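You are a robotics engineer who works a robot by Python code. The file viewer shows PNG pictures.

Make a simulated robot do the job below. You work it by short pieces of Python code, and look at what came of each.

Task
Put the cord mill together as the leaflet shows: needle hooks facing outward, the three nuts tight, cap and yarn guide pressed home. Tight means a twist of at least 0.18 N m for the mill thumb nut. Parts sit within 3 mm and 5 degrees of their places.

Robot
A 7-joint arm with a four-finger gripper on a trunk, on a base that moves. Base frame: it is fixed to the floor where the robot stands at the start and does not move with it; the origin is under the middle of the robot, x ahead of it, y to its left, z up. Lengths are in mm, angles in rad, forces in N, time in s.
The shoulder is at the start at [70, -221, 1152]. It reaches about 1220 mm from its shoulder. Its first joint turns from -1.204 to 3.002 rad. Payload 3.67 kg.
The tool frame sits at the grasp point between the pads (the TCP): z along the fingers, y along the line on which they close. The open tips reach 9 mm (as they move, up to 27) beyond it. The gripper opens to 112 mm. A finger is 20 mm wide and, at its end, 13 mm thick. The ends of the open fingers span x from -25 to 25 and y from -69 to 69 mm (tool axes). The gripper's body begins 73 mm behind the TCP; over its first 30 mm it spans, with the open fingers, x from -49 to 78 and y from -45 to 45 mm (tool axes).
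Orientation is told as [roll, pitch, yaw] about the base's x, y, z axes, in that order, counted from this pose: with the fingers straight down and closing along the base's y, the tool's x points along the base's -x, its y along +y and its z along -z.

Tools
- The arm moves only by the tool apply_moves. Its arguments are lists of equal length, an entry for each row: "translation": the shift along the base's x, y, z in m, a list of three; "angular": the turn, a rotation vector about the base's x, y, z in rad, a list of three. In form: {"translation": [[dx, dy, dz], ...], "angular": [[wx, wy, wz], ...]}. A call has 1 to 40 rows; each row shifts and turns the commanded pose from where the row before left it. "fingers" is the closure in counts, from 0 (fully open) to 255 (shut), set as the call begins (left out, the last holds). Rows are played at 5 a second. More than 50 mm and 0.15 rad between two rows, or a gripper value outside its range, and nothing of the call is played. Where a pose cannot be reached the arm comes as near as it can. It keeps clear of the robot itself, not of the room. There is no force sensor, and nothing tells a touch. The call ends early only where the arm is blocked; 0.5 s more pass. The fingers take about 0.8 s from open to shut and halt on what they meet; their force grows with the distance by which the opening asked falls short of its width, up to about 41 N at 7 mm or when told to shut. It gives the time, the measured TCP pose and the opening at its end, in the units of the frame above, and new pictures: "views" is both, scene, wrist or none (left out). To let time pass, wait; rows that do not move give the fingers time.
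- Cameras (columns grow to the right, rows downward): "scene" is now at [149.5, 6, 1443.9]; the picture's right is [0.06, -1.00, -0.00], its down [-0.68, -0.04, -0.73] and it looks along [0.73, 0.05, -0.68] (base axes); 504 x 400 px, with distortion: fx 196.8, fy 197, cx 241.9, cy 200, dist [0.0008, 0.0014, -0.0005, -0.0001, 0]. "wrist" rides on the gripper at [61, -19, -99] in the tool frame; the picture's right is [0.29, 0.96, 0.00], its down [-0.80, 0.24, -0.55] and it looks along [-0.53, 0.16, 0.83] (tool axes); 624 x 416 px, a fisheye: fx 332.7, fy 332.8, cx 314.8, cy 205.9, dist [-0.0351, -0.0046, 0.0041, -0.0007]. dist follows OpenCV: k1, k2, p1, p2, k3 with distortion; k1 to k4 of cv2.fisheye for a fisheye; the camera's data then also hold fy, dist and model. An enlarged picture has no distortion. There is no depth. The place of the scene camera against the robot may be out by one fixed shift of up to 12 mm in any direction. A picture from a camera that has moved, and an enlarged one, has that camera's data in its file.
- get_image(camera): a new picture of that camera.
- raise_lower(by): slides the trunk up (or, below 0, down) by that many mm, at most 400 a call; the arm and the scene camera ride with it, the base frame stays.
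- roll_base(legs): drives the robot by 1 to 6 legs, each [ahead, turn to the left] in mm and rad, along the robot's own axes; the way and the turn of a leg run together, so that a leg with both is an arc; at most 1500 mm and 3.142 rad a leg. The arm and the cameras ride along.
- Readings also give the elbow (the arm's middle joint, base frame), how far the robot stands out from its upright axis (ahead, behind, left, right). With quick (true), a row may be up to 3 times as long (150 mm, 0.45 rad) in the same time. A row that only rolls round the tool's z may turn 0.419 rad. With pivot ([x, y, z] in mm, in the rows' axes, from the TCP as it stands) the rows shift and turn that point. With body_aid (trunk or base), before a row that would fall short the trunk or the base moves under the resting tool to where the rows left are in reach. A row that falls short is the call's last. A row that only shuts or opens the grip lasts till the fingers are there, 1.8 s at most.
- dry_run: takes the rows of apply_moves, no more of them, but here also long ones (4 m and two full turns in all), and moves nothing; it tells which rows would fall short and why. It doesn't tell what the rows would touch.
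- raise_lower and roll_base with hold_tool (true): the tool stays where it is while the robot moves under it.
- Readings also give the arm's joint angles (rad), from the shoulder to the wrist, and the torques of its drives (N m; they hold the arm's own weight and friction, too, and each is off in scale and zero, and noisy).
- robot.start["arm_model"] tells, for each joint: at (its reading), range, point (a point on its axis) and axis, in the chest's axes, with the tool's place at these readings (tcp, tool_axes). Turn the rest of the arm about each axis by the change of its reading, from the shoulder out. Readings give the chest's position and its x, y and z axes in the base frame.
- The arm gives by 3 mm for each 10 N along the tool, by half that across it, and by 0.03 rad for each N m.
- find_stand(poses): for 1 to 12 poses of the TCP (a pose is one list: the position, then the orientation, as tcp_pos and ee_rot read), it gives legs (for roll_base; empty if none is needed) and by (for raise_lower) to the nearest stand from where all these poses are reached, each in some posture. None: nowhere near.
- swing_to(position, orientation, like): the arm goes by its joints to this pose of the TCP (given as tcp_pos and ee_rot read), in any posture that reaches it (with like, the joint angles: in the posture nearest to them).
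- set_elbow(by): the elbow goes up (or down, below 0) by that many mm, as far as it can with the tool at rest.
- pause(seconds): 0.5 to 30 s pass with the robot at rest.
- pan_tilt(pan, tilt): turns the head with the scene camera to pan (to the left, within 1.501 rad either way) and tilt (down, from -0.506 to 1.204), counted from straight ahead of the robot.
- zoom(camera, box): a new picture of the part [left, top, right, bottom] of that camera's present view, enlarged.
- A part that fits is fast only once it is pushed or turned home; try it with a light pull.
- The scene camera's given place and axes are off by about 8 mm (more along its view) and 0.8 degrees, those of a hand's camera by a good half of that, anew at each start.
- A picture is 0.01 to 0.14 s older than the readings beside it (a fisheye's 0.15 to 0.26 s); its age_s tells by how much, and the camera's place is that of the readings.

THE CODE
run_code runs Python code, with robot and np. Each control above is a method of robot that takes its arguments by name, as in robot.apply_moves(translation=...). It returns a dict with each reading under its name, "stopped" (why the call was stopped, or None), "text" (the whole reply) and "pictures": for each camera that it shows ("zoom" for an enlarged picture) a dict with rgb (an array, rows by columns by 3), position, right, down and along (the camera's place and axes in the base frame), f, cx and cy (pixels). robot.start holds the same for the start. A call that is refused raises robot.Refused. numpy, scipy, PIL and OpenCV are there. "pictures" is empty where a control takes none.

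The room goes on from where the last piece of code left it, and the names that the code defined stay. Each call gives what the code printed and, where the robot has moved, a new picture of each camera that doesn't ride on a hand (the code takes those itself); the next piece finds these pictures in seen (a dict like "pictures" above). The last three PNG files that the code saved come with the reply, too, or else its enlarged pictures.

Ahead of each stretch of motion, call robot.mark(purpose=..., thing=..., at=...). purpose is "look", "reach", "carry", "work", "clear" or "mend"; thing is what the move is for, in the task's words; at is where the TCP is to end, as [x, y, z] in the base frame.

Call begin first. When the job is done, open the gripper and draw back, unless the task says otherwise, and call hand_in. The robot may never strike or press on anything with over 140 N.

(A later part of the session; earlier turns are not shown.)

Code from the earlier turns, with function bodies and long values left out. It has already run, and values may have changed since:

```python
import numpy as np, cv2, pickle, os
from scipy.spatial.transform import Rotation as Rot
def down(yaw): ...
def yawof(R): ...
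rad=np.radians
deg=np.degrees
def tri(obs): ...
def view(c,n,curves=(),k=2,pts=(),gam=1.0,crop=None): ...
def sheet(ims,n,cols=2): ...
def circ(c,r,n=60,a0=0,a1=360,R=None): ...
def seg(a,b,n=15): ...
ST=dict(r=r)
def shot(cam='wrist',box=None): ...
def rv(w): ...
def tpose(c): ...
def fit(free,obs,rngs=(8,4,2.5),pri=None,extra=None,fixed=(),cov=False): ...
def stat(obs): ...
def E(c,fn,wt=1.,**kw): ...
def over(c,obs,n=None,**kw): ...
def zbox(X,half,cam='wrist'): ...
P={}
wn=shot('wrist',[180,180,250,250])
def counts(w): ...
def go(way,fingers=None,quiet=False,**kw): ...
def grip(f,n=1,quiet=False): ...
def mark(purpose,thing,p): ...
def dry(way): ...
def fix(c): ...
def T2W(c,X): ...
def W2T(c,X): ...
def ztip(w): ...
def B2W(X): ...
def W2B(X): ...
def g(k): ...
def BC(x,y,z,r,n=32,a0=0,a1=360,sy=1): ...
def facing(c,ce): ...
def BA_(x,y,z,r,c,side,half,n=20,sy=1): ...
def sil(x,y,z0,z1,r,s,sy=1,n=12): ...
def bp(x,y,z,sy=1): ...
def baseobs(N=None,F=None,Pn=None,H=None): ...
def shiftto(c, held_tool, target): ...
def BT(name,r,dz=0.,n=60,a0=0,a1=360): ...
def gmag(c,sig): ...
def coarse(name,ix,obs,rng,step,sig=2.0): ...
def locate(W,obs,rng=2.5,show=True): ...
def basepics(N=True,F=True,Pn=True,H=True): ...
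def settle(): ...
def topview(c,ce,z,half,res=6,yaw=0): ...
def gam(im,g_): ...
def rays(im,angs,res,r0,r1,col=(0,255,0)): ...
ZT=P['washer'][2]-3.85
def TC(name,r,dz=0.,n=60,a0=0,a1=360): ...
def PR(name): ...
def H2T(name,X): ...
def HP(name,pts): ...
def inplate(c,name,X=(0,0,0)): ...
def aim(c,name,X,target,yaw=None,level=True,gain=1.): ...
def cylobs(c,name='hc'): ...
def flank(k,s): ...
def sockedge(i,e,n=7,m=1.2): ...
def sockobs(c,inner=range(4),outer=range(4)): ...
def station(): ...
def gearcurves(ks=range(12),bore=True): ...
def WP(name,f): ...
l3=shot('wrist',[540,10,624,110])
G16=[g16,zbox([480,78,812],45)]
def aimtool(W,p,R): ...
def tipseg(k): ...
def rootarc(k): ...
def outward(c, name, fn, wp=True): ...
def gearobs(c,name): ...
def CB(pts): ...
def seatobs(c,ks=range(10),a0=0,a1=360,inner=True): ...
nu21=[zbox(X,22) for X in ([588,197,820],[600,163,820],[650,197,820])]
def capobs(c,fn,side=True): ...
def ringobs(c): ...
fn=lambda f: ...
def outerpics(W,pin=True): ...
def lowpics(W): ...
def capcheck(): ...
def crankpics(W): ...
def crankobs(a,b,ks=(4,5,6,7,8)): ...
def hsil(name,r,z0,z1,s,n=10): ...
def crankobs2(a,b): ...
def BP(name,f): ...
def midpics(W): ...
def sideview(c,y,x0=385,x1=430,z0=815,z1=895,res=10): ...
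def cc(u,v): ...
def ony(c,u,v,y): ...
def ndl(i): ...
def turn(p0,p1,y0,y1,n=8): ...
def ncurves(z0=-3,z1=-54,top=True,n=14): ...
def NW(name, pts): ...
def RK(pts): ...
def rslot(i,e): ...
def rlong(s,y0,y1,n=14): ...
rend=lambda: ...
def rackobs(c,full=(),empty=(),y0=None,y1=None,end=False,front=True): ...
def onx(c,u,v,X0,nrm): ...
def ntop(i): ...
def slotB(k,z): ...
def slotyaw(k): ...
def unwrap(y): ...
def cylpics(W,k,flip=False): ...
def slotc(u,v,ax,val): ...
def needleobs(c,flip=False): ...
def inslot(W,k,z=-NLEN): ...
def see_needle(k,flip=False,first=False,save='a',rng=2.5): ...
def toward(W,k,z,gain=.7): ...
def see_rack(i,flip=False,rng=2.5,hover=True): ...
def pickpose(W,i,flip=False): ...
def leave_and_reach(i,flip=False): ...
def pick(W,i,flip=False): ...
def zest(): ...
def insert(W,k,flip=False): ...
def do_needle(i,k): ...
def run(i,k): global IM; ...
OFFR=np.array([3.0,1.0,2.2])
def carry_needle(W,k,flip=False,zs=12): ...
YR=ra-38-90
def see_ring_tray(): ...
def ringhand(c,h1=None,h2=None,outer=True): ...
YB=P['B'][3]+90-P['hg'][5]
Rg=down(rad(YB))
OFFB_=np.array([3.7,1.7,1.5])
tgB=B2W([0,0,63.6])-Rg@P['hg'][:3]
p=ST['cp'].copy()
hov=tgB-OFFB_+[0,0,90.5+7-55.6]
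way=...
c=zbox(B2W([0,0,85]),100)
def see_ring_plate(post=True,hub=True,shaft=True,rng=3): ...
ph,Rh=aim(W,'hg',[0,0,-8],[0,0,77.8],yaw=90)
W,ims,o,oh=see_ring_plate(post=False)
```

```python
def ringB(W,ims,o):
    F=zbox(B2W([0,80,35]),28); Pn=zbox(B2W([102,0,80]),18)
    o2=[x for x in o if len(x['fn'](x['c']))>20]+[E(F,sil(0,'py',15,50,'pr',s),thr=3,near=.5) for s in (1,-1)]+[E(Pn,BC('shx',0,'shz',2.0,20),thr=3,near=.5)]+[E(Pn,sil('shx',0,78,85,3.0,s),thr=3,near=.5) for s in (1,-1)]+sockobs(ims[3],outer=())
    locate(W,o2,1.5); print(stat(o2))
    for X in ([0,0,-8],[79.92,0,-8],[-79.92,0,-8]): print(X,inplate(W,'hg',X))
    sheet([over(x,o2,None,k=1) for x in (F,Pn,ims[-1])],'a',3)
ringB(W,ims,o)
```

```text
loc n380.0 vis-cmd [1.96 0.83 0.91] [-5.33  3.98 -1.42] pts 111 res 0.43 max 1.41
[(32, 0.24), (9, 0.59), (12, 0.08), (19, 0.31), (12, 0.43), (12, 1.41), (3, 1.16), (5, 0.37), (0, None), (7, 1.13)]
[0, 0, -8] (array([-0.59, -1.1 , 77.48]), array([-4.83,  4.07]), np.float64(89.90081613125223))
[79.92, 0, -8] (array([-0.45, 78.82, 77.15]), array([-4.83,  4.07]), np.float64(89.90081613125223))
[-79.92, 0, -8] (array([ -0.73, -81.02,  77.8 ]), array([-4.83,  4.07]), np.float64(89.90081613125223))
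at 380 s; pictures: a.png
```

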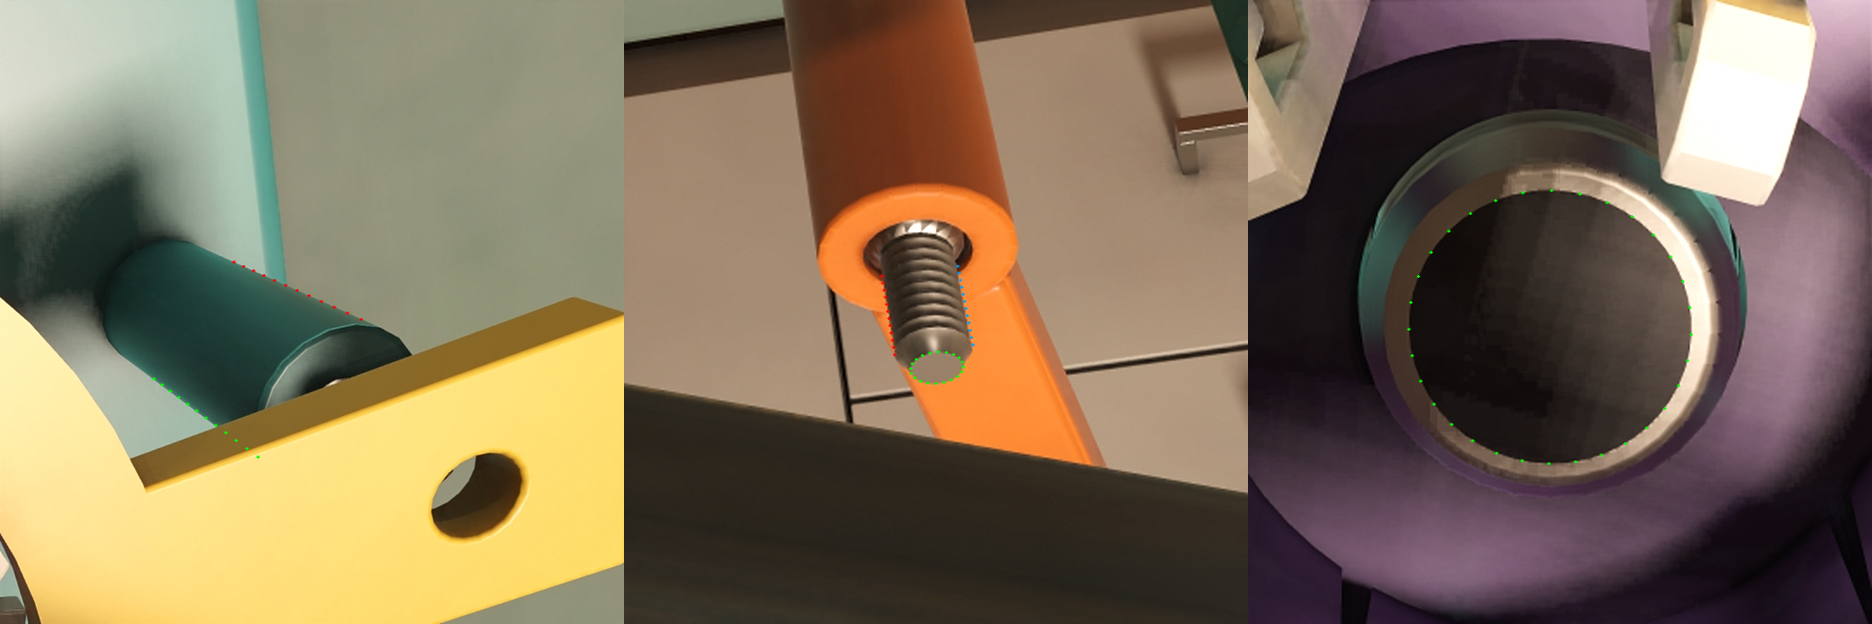

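```python
ph,Rh=aim(W,'hg',[0,0,-8],[0,0,71.0],yaw=90)
print(ph-ST['cp'],Rot.from_matrix(Rh@ST['cR'].T).as_rotvec()*1e3)
go([([ph[0],ph[1],ST['cp'][2]-.4],Rh,3),(ph,None,12)],acc=1);settle()
W,ims,o,oh=see_ring_plate(post=False)
```

```text
[ 1.12 -0.51 -6.48] [ 5.33 -3.39  1.72]
t 381.6 p [ 613.15 -219.15  910.3 ] yaw -120.4 err [ 1.58 -1.48  2.77] mrad [ 0.6 -0.7 -4.1] w 108.8 j [1.518, 1.002, 1.63, 2.15, 1.552, 1.587, 0.105] tq [34.1, 2.27, 20.01, 2.45, -0.3, -0.01, 0.07] 
hg [  0.15  -0.11   5.72  -1.23  -5.79 127.76] [(81, 0.12), (30, 0.22), (20, 0.06), (22, 0.38), (20, 0.36)]
loc n382.1 vis-cmd [ 2.7  -0.08  1.  ] [-0.13 -1.15 -4.17] pts 62 res 0.57 max 1.53
[(7, 0.08), (5, 0.19), (0, None), (7, 1.53), (7, 0.84), (4, 0.69), (0, None), (0, None), (32, 0.46)]
[0, 0, -8] (array([ 0.95,  0.7 , 71.06]), array([ 4.14, -5.72]), np.float64(89.80919326860285))
[79.92, 0, -8] (array([ 1.22, 80.62, 71.52]), array([ 4.14, -5.72]), np.float64(89.80919326860285))
[-79.92, 0, -8] (array([  0.69, -79.22,  70.61]), array([ 4.14, -5.72]), np.float64(89.80919326860285))
at 382 s; pictures: scene, a.png
```

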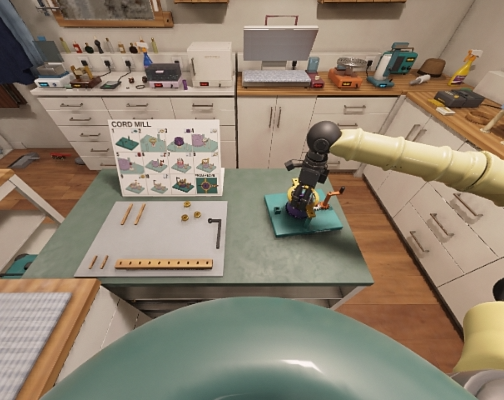

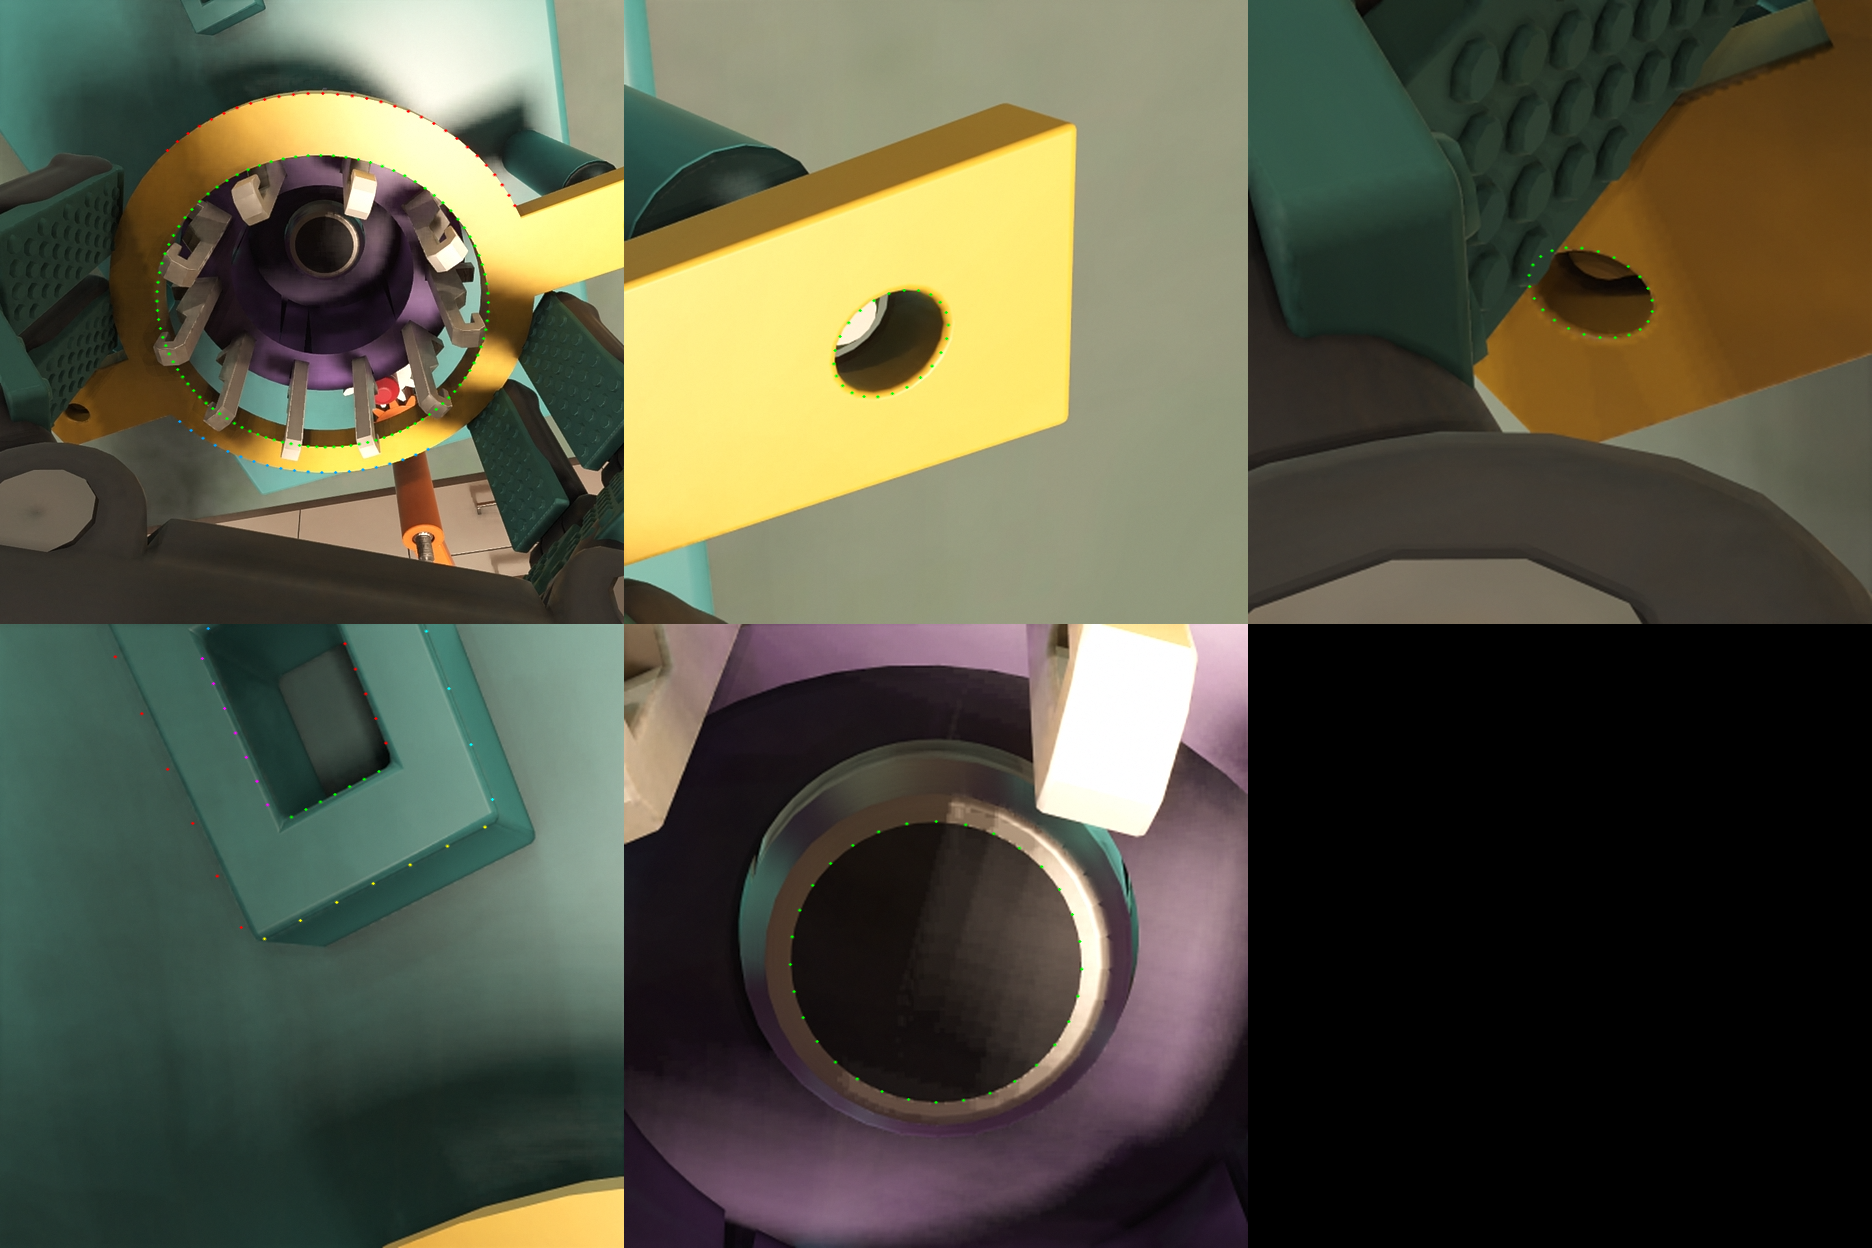

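```python
ph,Rh=aim(W,'hg',[0,0,-8],[0.3,0.2,55.3],yaw=89.95)
Rh=rv(.5*Rot.from_matrix(Rh@W['cR'].T).as_rotvec())@W['cR']
print(ph-ST['cp'],Rot.from_matrix(Rh@ST['cR'].T).as_rotvec()*1e3)
go([([ph[0],ph[1],ST['cp'][2]-4],Rh,15),(ph,None,18)],acc=1);settle()
W,ims,o,oh=see_ring_plate(post=False)
```

```text
[ -0.51   0.65 -15.76] [-2.43  2.56  1.22]
t 383.5 p [ 612.42 -217.29  893.4 ] yaw -120.4 err [ 1.36 -0.27  1.63] mrad [ 4.  -1.6 -5.3] w 108.8 j [1.503, 1.002, 1.613, 2.15, 1.531, 1.567, 0.105] tq [33.47, 3.86, 18.78, 2.63, -0.22, -0.05, -0.07] 
hg [  0.15  -0.09   5.7   -0.65  -5.29 127.9 ] [(78, 0.1), (28, 0.18), (15, 0.09), (21, 0.7), (19, 0.77)]
loc n384.0 vis-cmd [ 2.87 -0.41  1.17] [ 2.08 -3.96 -4.46] pts 61 res 0.47 max 1.55
[(7, 0.08), (4, 1.55), (0, None), (7, 0.63), (7, 0.99), (4, 0.23), (0, None), (0, None), (32, 0.31)]
[0, 0, -8] (array([ 0.6 ,  0.41, 55.5 ]), array([ 4.65, -5.79]), np.float64(89.9995412910963))
[79.92, 0, -8] (array([ 0.6 , 80.33, 55.96]), array([ 4.65, -5.79]), np.float64(89.9995412910963))
[-79.92, 0, -8] (array([  0.6 , -79.51,  55.03]), array([ 4.65, -5.79]), np.float64(89.9995412910963))
at 384 s; pictures: scene, a.png
```

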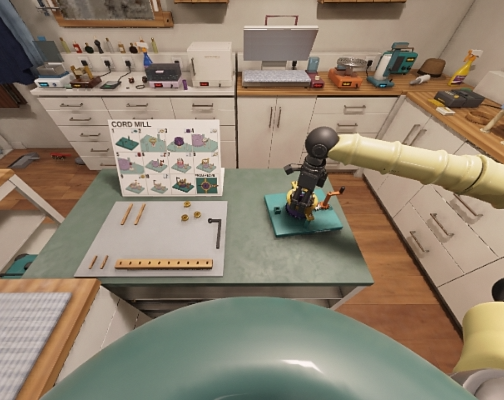

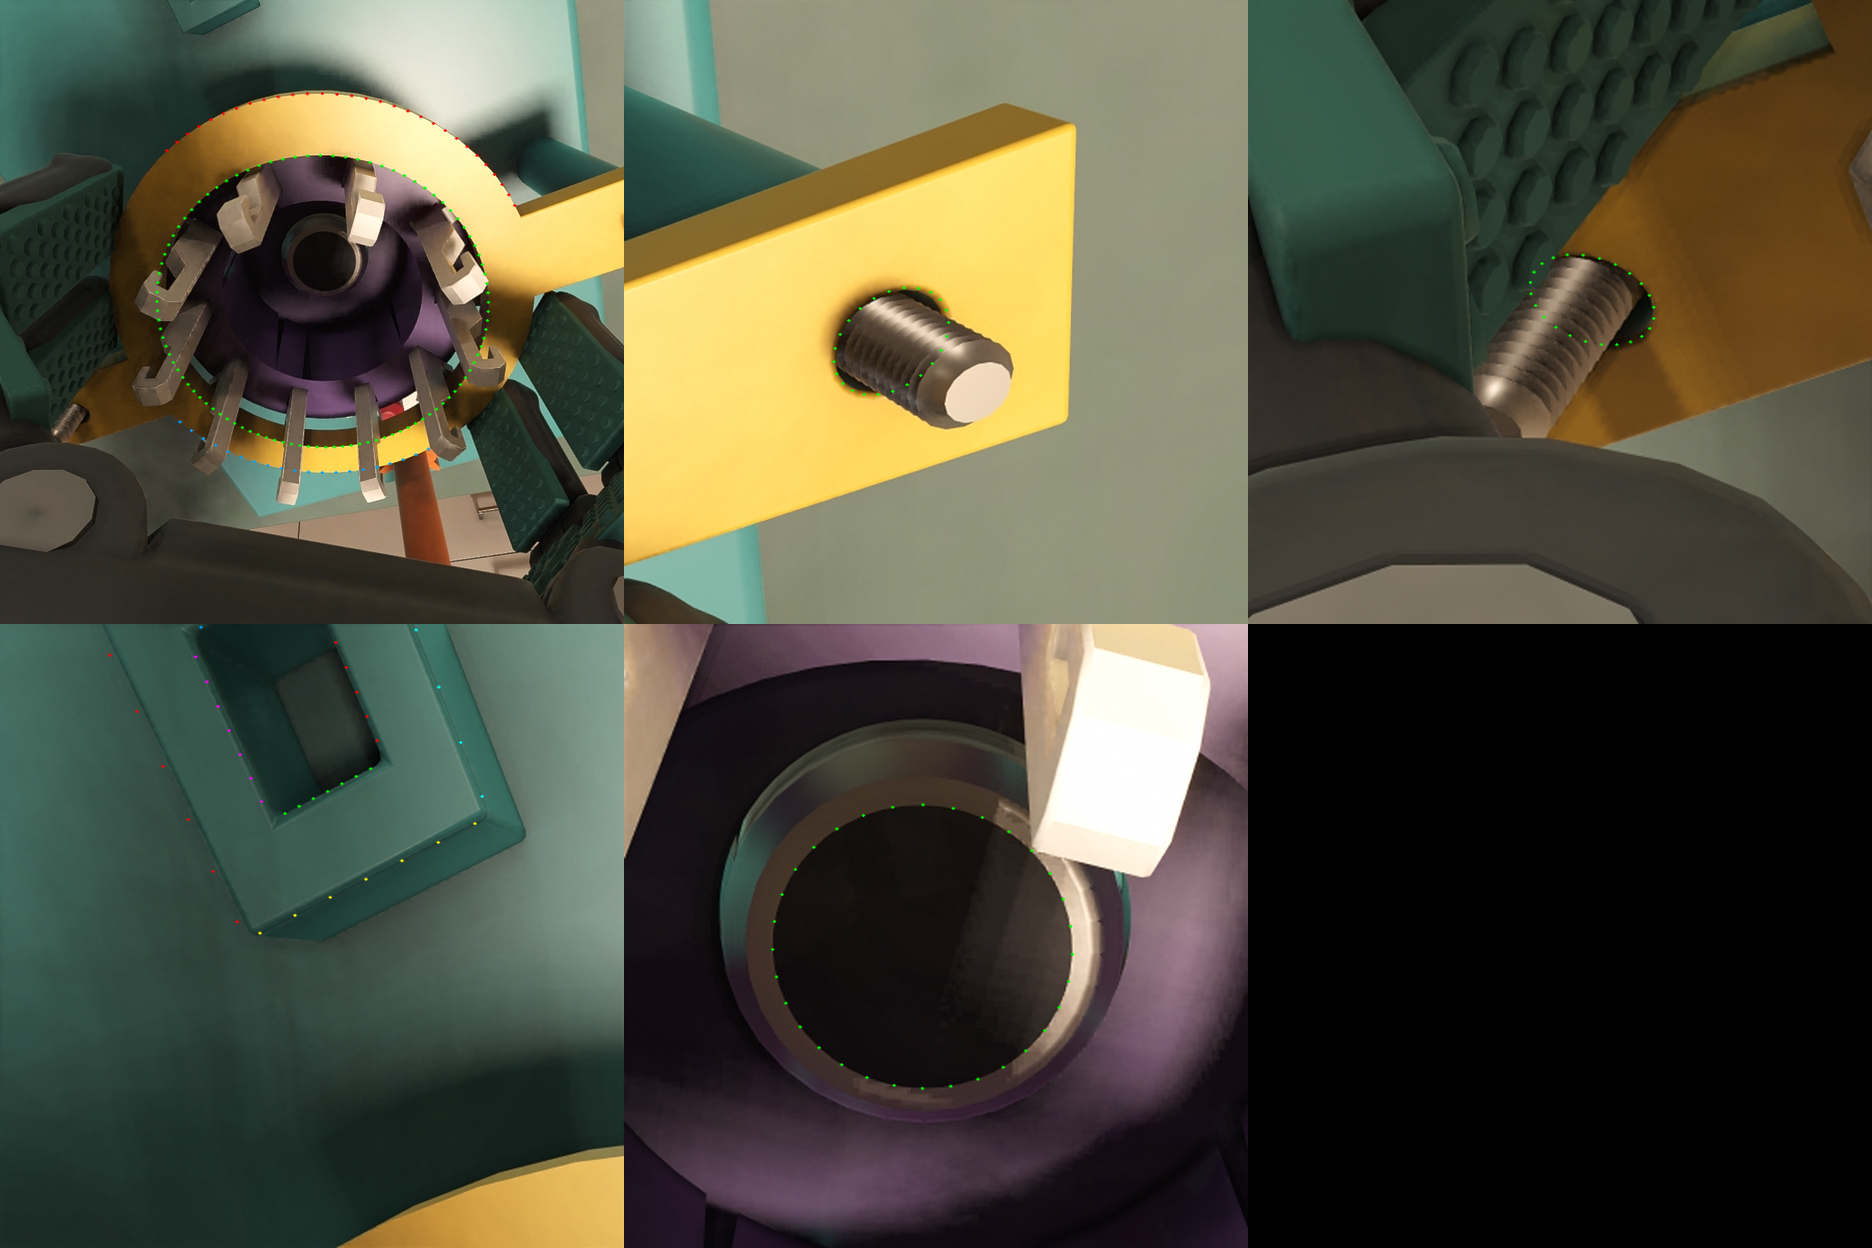

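```python
Wring=W
print(type(nu21),len(nu21),type(G16),len(G16))
sn=zbox([615,185,815],60,'scene')
print(ST['r']['chest position'],ST['r']['trunk travel left (down, up)'])
sheet([view(c,None,k=1) for c in list(nu21)+[wn,l3,sn]],'a',3)
```

```text
<class 'list'> 3 <class 'list'> 2
[757.3, 651.1, 1132.1] [-581.0, 259.0]
at 384 s; pictures: a.png
```

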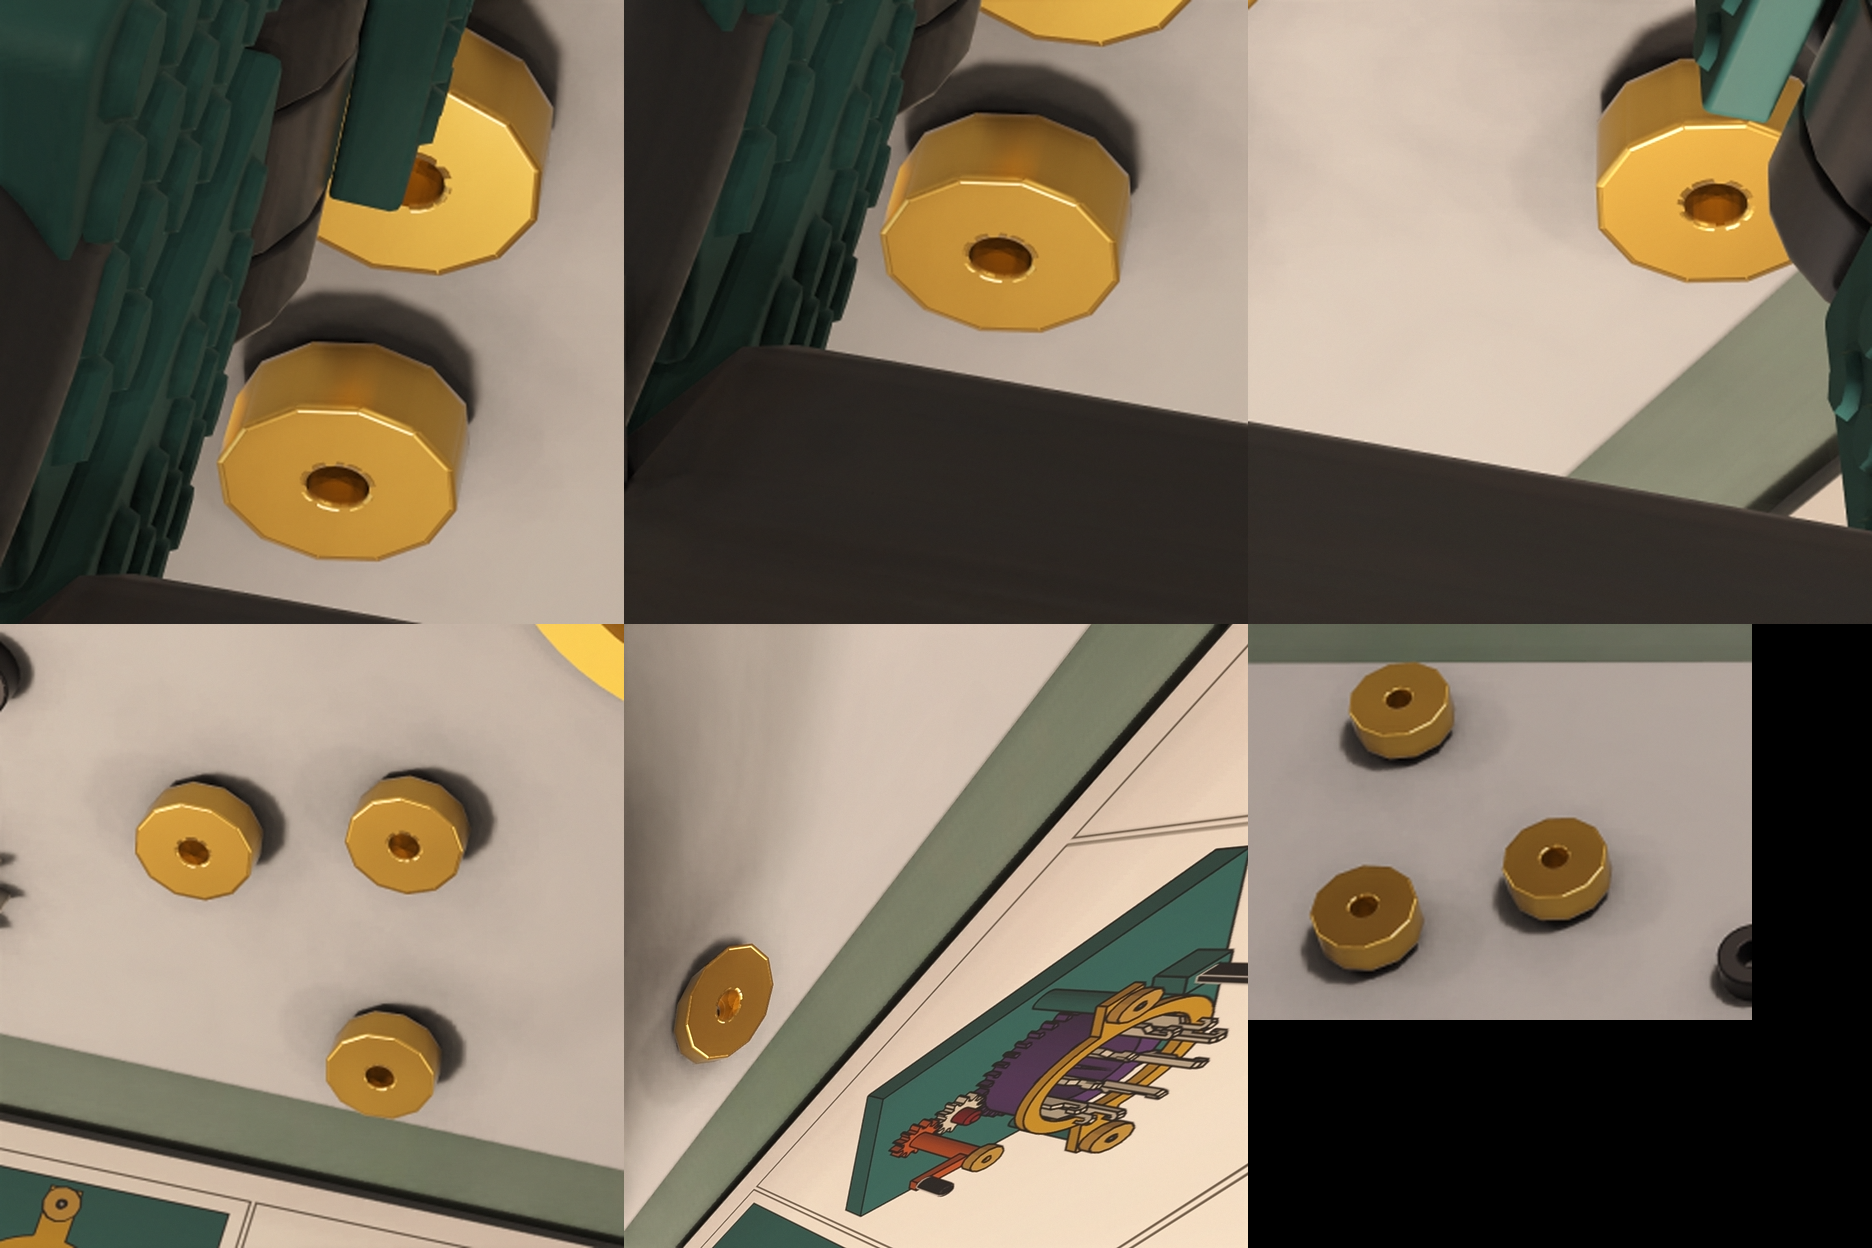

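```python
for c in list(nu21)+[wn,l3,sn]: fix(c)
A=tri([(wn,404,846-624),(nu21[0],418,182),(sn,1364-1248,906-624)]); Bq=tri([(wn,193,852-624),(nu21[1],1000-624,258),(sn,1554-1248,857-624)]); Cq=tri([(wn,379,1077-624),(nu21[2],1716-1248,205),(l3,729-624,1004-624),(sn,1399-1248,698-624)])
print(A,Bq,Cq)
def gon(r,z,k0=0,k1=12,m=4,yaw=0.):
    out=[]
    for k in range(k0,k1):
        a=rad(yaw+30*k);b=rad(yaw+30*k+30); pa_=np.array([r*np.cos(a),r*np.sin(a),z]);pb_=np.array([r*np.cos(b),r*np.sin(b),z])
        out.append(seg(pa_+(pb_-pa_)*.2,pa_+(pb_-pa_)*.8,m))
    return out
sheet([topview(wn,X[0],X[0][2],16,18) for X in (A,Bq,Cq)]+[topview(c,X[0],X[0][2],16,18) for c,X in zip(nu21,(A,Bq,Cq))],'a',3)
```

```text
(array([588.66, 215.21, 817.64]), [0.94, 0.45, 0.72]) (array([602.63, 170.34, 818.4 ]), [1.05, 0.43, 0.77]) (array([655.57, 218.86, 818.91]), [0.47, 0.32, 1.38, 1.61])
at 384 s; pictures: a.png
```

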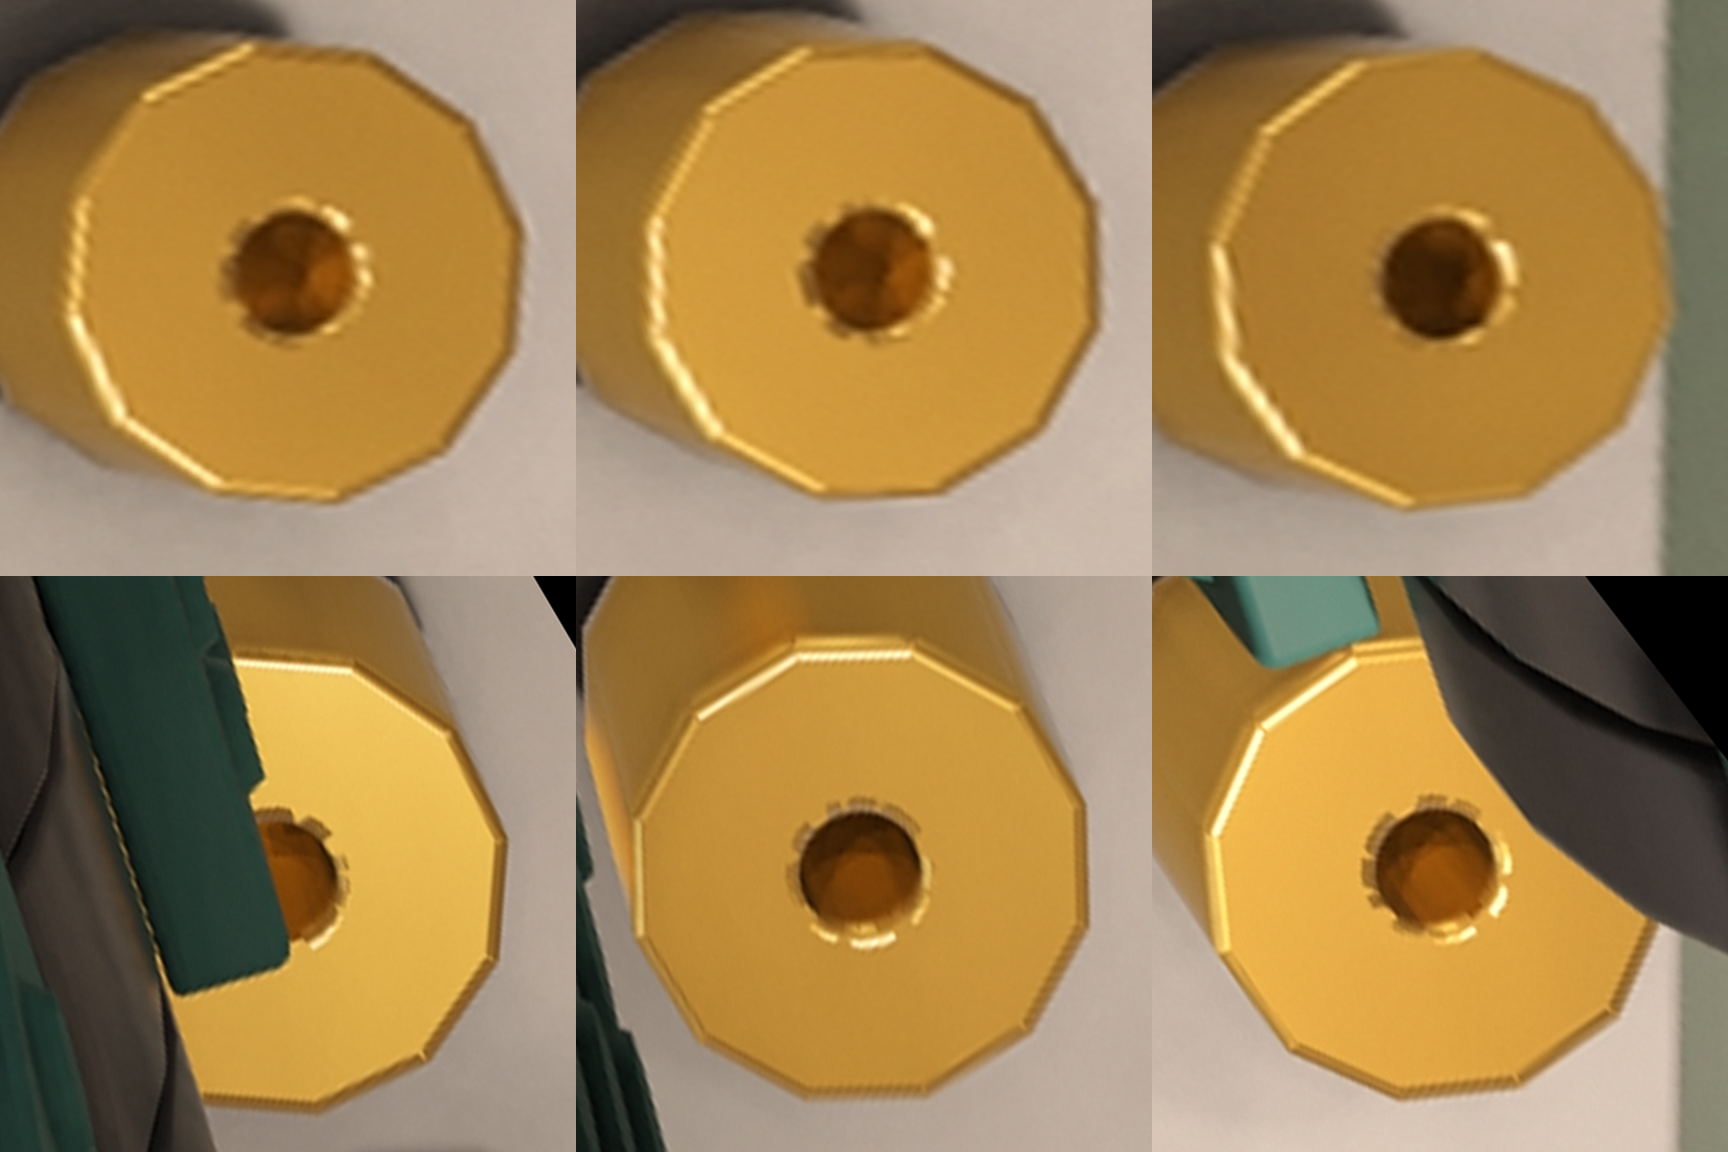

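```python
ZN=ZT+10.
P['nuA']=np.array([588.9,215.9,ZN,0,0,10.5]);P['nuB']=np.array([603.0,171.0,ZN,0,0,15.5]);P['nuC']=np.array([655.9,219.2,ZN,0,0,21.])
P['nud']=np.array([13.0,3.4,10.0])
def nutface(k,z=0.,m=5,inset=0.):
    def f():
        r=P['nud'][0]-inset; a=rad(30*k);b=rad(30*k+30); zz=-P['nud'][2] if z<0 else 0.
        p0=np.array([r*np.cos(a),r*np.sin(a),zz]);p1=np.array([r*np.cos(b),r*np.sin(b),zz]); return seg(p0+(p1-p0)*.22,p0+(p1-p0)*.78,m)
    return f
p=ST['cp'].copy(); mark('clear','ring',p+[0,0,60])
grip(0,quiet=True); print('open',ST['r']['grip_width'])
go([(p+[0,0,10],None,30),(p+[0,0,62],None,110)],quiet=True)
YN=36.; Rg=down(rad(YN)); tg=P['nuC'][:3]-Rg@[0,0,ztip(23)-7.0]; print(tg,ztip(23),ztip(34))
mark('reach','nut',tg); t_=tg-OFFR; y0=unwrap(deg(yawof(ST['cR']))); print(y0)
a=np.array([p[0]-5,p[1]+40,1000.]); b=t_+[-10,-24,90]
way=[(a,down(rad(y0+(YN-y0)*.12)),170),((a+b)/2+[-20,0,20],down(rad(y0+(YN-y0)*.55)),200),(b,Rg,200),(t_+[0,0,68],Rg,110),(t_+[0,0,50],Rg,80)]
dry(way)
go(way,fingers=counts(34),acc=3,w=.73)
go([(t_+[0,0,20],None,60)]);settle()
W=station(); n=zbox(P['nuC'][:3],24); w_=fix(shot())
sheet([view(n,None,[NW('nuC',nutface(k))(n) for k in range(12)],k=1),view(w_,None,k=1.5)],'a',2)
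```

```text
open 111.9
[655.9  219.2  839.16] 28.236573713967307 28.231785624338723
-120.10054359061138
every row is in reach
t 392.0 p [655.44 217.55 887.5 ] yaw 35.7 err [ 2.54 -0.65  0.54] mrad [ 0.4 -2.2 -5.6] w 34.0 j [1.51, 0.138, 1.587, 1.655, 1.511, 1.583, -2.251] tq [46.35, 0.97, 19.97, 3.07, -0.17, -0.07, -0.17] 
t 393.6 p [655.36 218.4  857.8 ] yaw 35.7 err [2.46 0.2  0.84] mrad [ 0.4 -2.2 -5.6] w 34.0 j [1.485, 0.136, 1.557, 1.648, 1.485, 1.55, -2.253] tq [47.04, 0.2, 21.2, 1.7, -0.13, 0.08, -0.07]
at 394 s; pictures: scene, a.png
```

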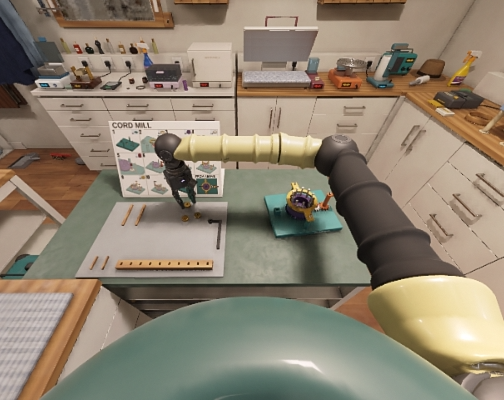

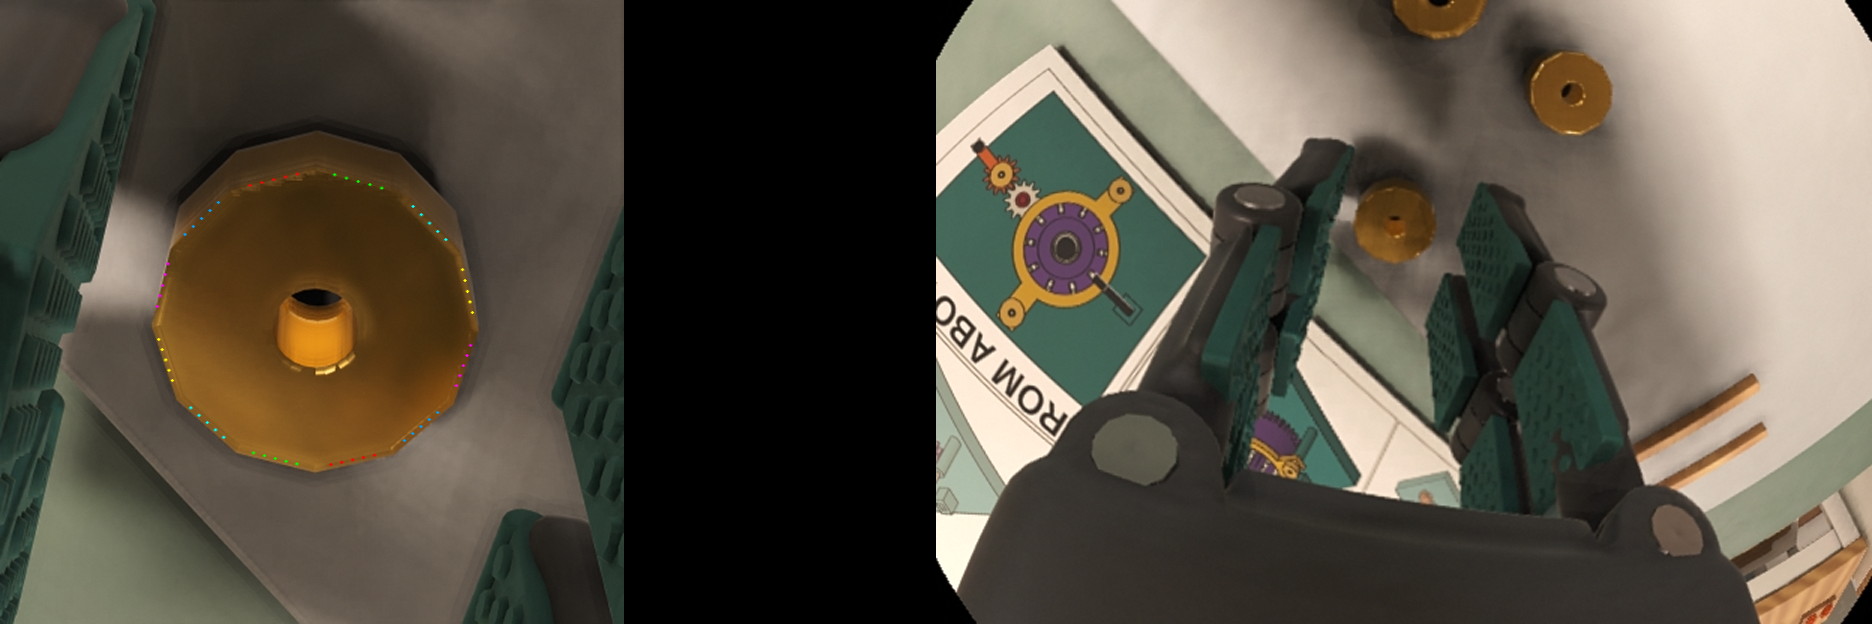

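```python
def nutobs(c,name,maker=NW,ks=range(12),thr=3,top_all=False):
    fix(c); ce=maker(name,np.zeros((1,3)))(c)[0]; o=[]
    for k in ks:
        m=maker(name,nutface(k))(c).mean(0); nrm=m-ce; nrm/=np.linalg.norm(nrm); v=c['o']-m; f=nrm@v/np.linalg.norm(v)
        if f<-.03: o.append(E(c,maker(name,nutface(k,0,inset=.12)),thr=thr,near=.3))
        elif f>.03: o.append(E(c,maker(name,nutface(k,-1,inset=.12)),thr=thr,near=.3))
    return o
on=nutobs(n,'nuC')
print(fit([('nuC',[0,1,5]),('nud',[0,2])],on,(7,4,2),cov=True))
print(W2T(W,P['nuC'][:3]))
nA=zbox(P['nuA'][:3],20); nB=zbox(P['nuB'][:3],20)
oa=nutobs(nA,'nuA'); coarse('nuA',[0,1],oa,2,.1); print(fit([('nuA',[0,1,5])],oa,(5,3,2),cov=True))
sheet([over(n,on,None,k=1),over(nA,oa,None,k=1),view(nB,None,[NW('nuB',nutface(k))(nB) for k in range(12)],k=1)],'a',3)
```

```text
nuC [656.03 219.4  817.92   0.     0.    21.28] +- [0.03 0.04 0.51]
   nud [13.29  3.4   9.21] +- [0.03 0.22]
[(5, 0.13), (5, 0.19), (5, 0.05), (5, 0.06), (5, 0.21), (5, 0.09), (5, 0.03), (5, 0.07), (5, 0.08), (5, 0.06), (5, 0.05)]
[-0.3   0.43 40.1 ]
   nuA [587.58 216.04 817.92   0.     0.    10.55] +- [0.01 0.02 0.5 ]
[(5, 0.02), (5, 0.86), (5, 0.77), (5, 0.09), (5, 0.02), (5, 0.02), (5, 0.03), (5, 0.39), (5, 0.23), (5, 0.17), (5, 0.03), (5, 0.06)]
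at 394 s; pictures: a.png
```

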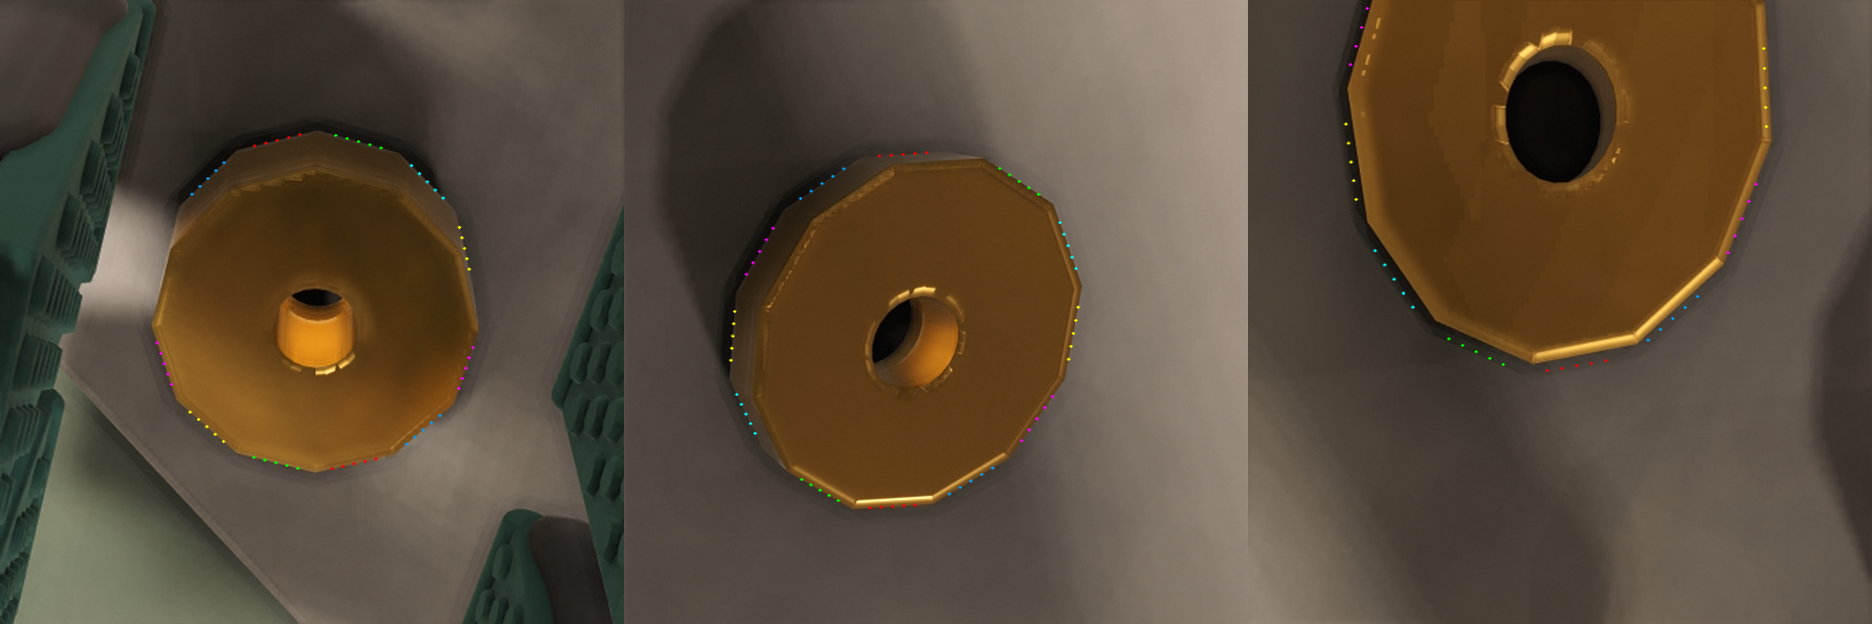

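```python
Rg=down(rad(P['nuC'][5]+15)); tg=P['nuC'][:3]-Rg@[0,0,28.2-7.0]
ph,Rh=aimtool(W,tg,Rg); Rh=rv(.6*Rot.from_matrix(Rh@W['cR'].T).as_rotvec())@W['cR']
print(ph-ST['cp'])
go([(ph+[0,0,10],Rh,30),(ph,None,30)],quiet=True); grip(255,n=3); settle()
W=station(); n=zbox(P['nuC'][:3],22)
P['hu']=np.r_[W2T(W,P['nuC'][:3]),0,0,P['nuC'][5]-deg(yawof(tpose(W)[1]))]; print(P['hu'])
view(n,'a',[HP('hu',nutface(k))(n) for k in range(12)],k=1.6);
```

```text
[  0.04   0.56 -18.9 ]
t 396.6 p [655.39 218.49 838.9 ] yaw 36.1 err [ 2.45 -0.26  0.84] mrad [ 3.5  0.2 -3.5] w 22.7 j [1.454, 0.136, 1.548, 1.641, 1.454, 1.539, -2.267] tq [46.48, 0.32, 21.01, 3.35, -0.31, 0.1, -0.01] 
[ -0.52   0.72  20.94   0.     0.   -14.88]
at 397 s; pictures: scene, a.png
```

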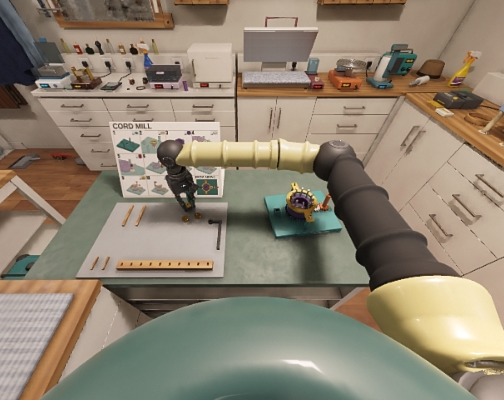

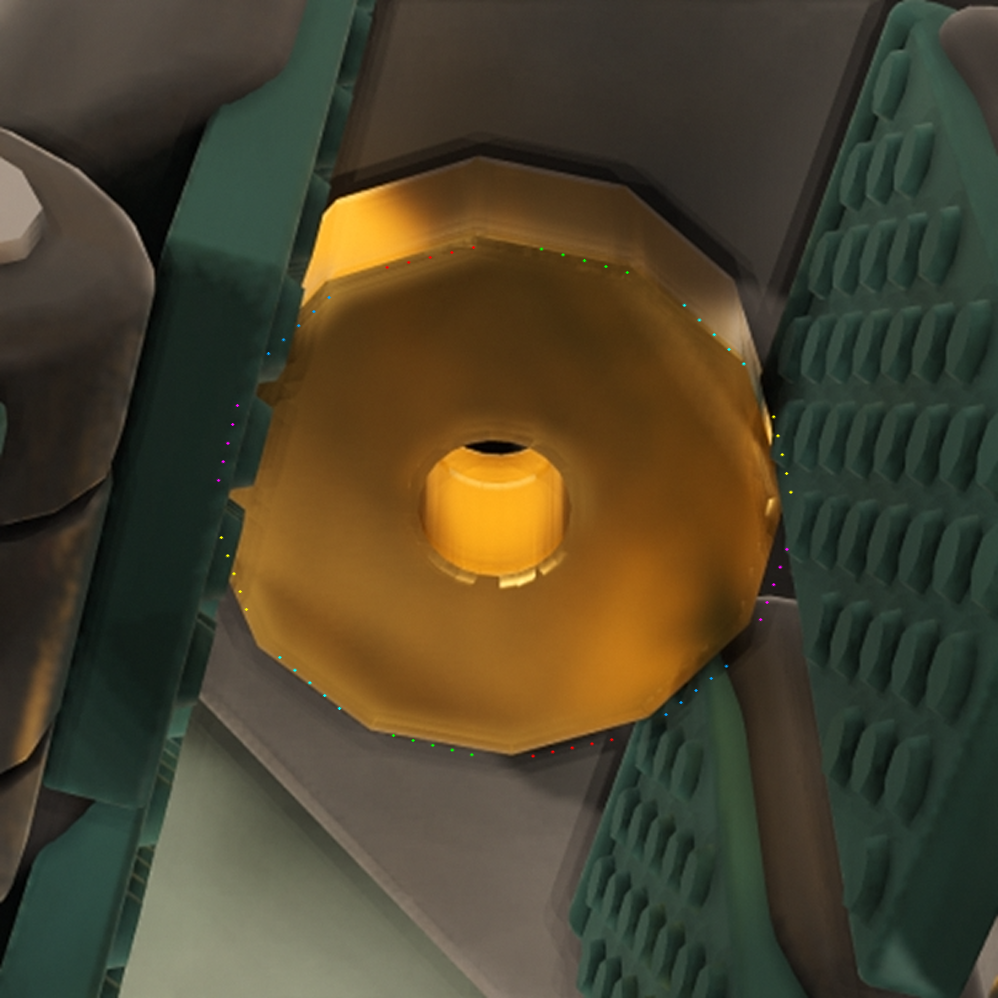

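```python
KS=(0,1,11,5,6,7,8)
def nuthand(n,ks=KS,free=(0,1,5),rng=(12,5,2.5)):
    o=nutobs(n,'hu',HP,ks); fit([('hu',list(free))],o,rng); return o
o=nuthand(n); print(P['hu'],stat(o))
o+=[E(n,HP('hu',circ([0,0,-.4],3.35,10,120,240)),thr=3)]
print(fit([('hu',[0,1,2,5])],o,(4,2.5),pri={'hu':(P['hu'].copy(),np.array([1,1,.7,1,1,5]))},cov=True))
over(n,o,'b',k=1.4)
YP=48.; Rg=down(rad(YP)); st=np.array([0,-79.94,75.6])
tgB=B2W(st)-Rg@H2T('hu',[0,0,-10]); hov=tgB-OFFB_+[0,0,24]; print(tgB)
p=ST['cp'].copy()
way=[(p+[0,0,25],ST['cR'],80),(p+[-12,-25,110],down(rad(38)),180),(np.array([570,0,1000.]),down(rad(43)),200),(hov+[5,22,52],Rg,200),(hov+[0,0,36],Rg,100)]
dry(way+[(tgB,Rg)]+[(tgB,down(rad(YP-a))) for a in (90,180,270,330)])
```

```text
[ -0.37   0.13  20.94   0.     0.   -10.88] [(5, 0.47), (5, 0.31), (5, 0.58), (5, 0.29), (5, 0.38), (5, 0.31), (2, 1.02)]
   hu [ -0.26   0.11  20.69   0.     0.   -10.74] +- [0.06 0.04 0.13 0.64]
[(5, 0.08), (5, 0.18), (5, 0.13), (5, 0.05), (5, 0.11), (5, 0.09), (2, 1.6), (9, 1.34)]
[ 534.17 -227.37  930.04]
every row is in reach
at 397 s; pictures: scene, b.png
```

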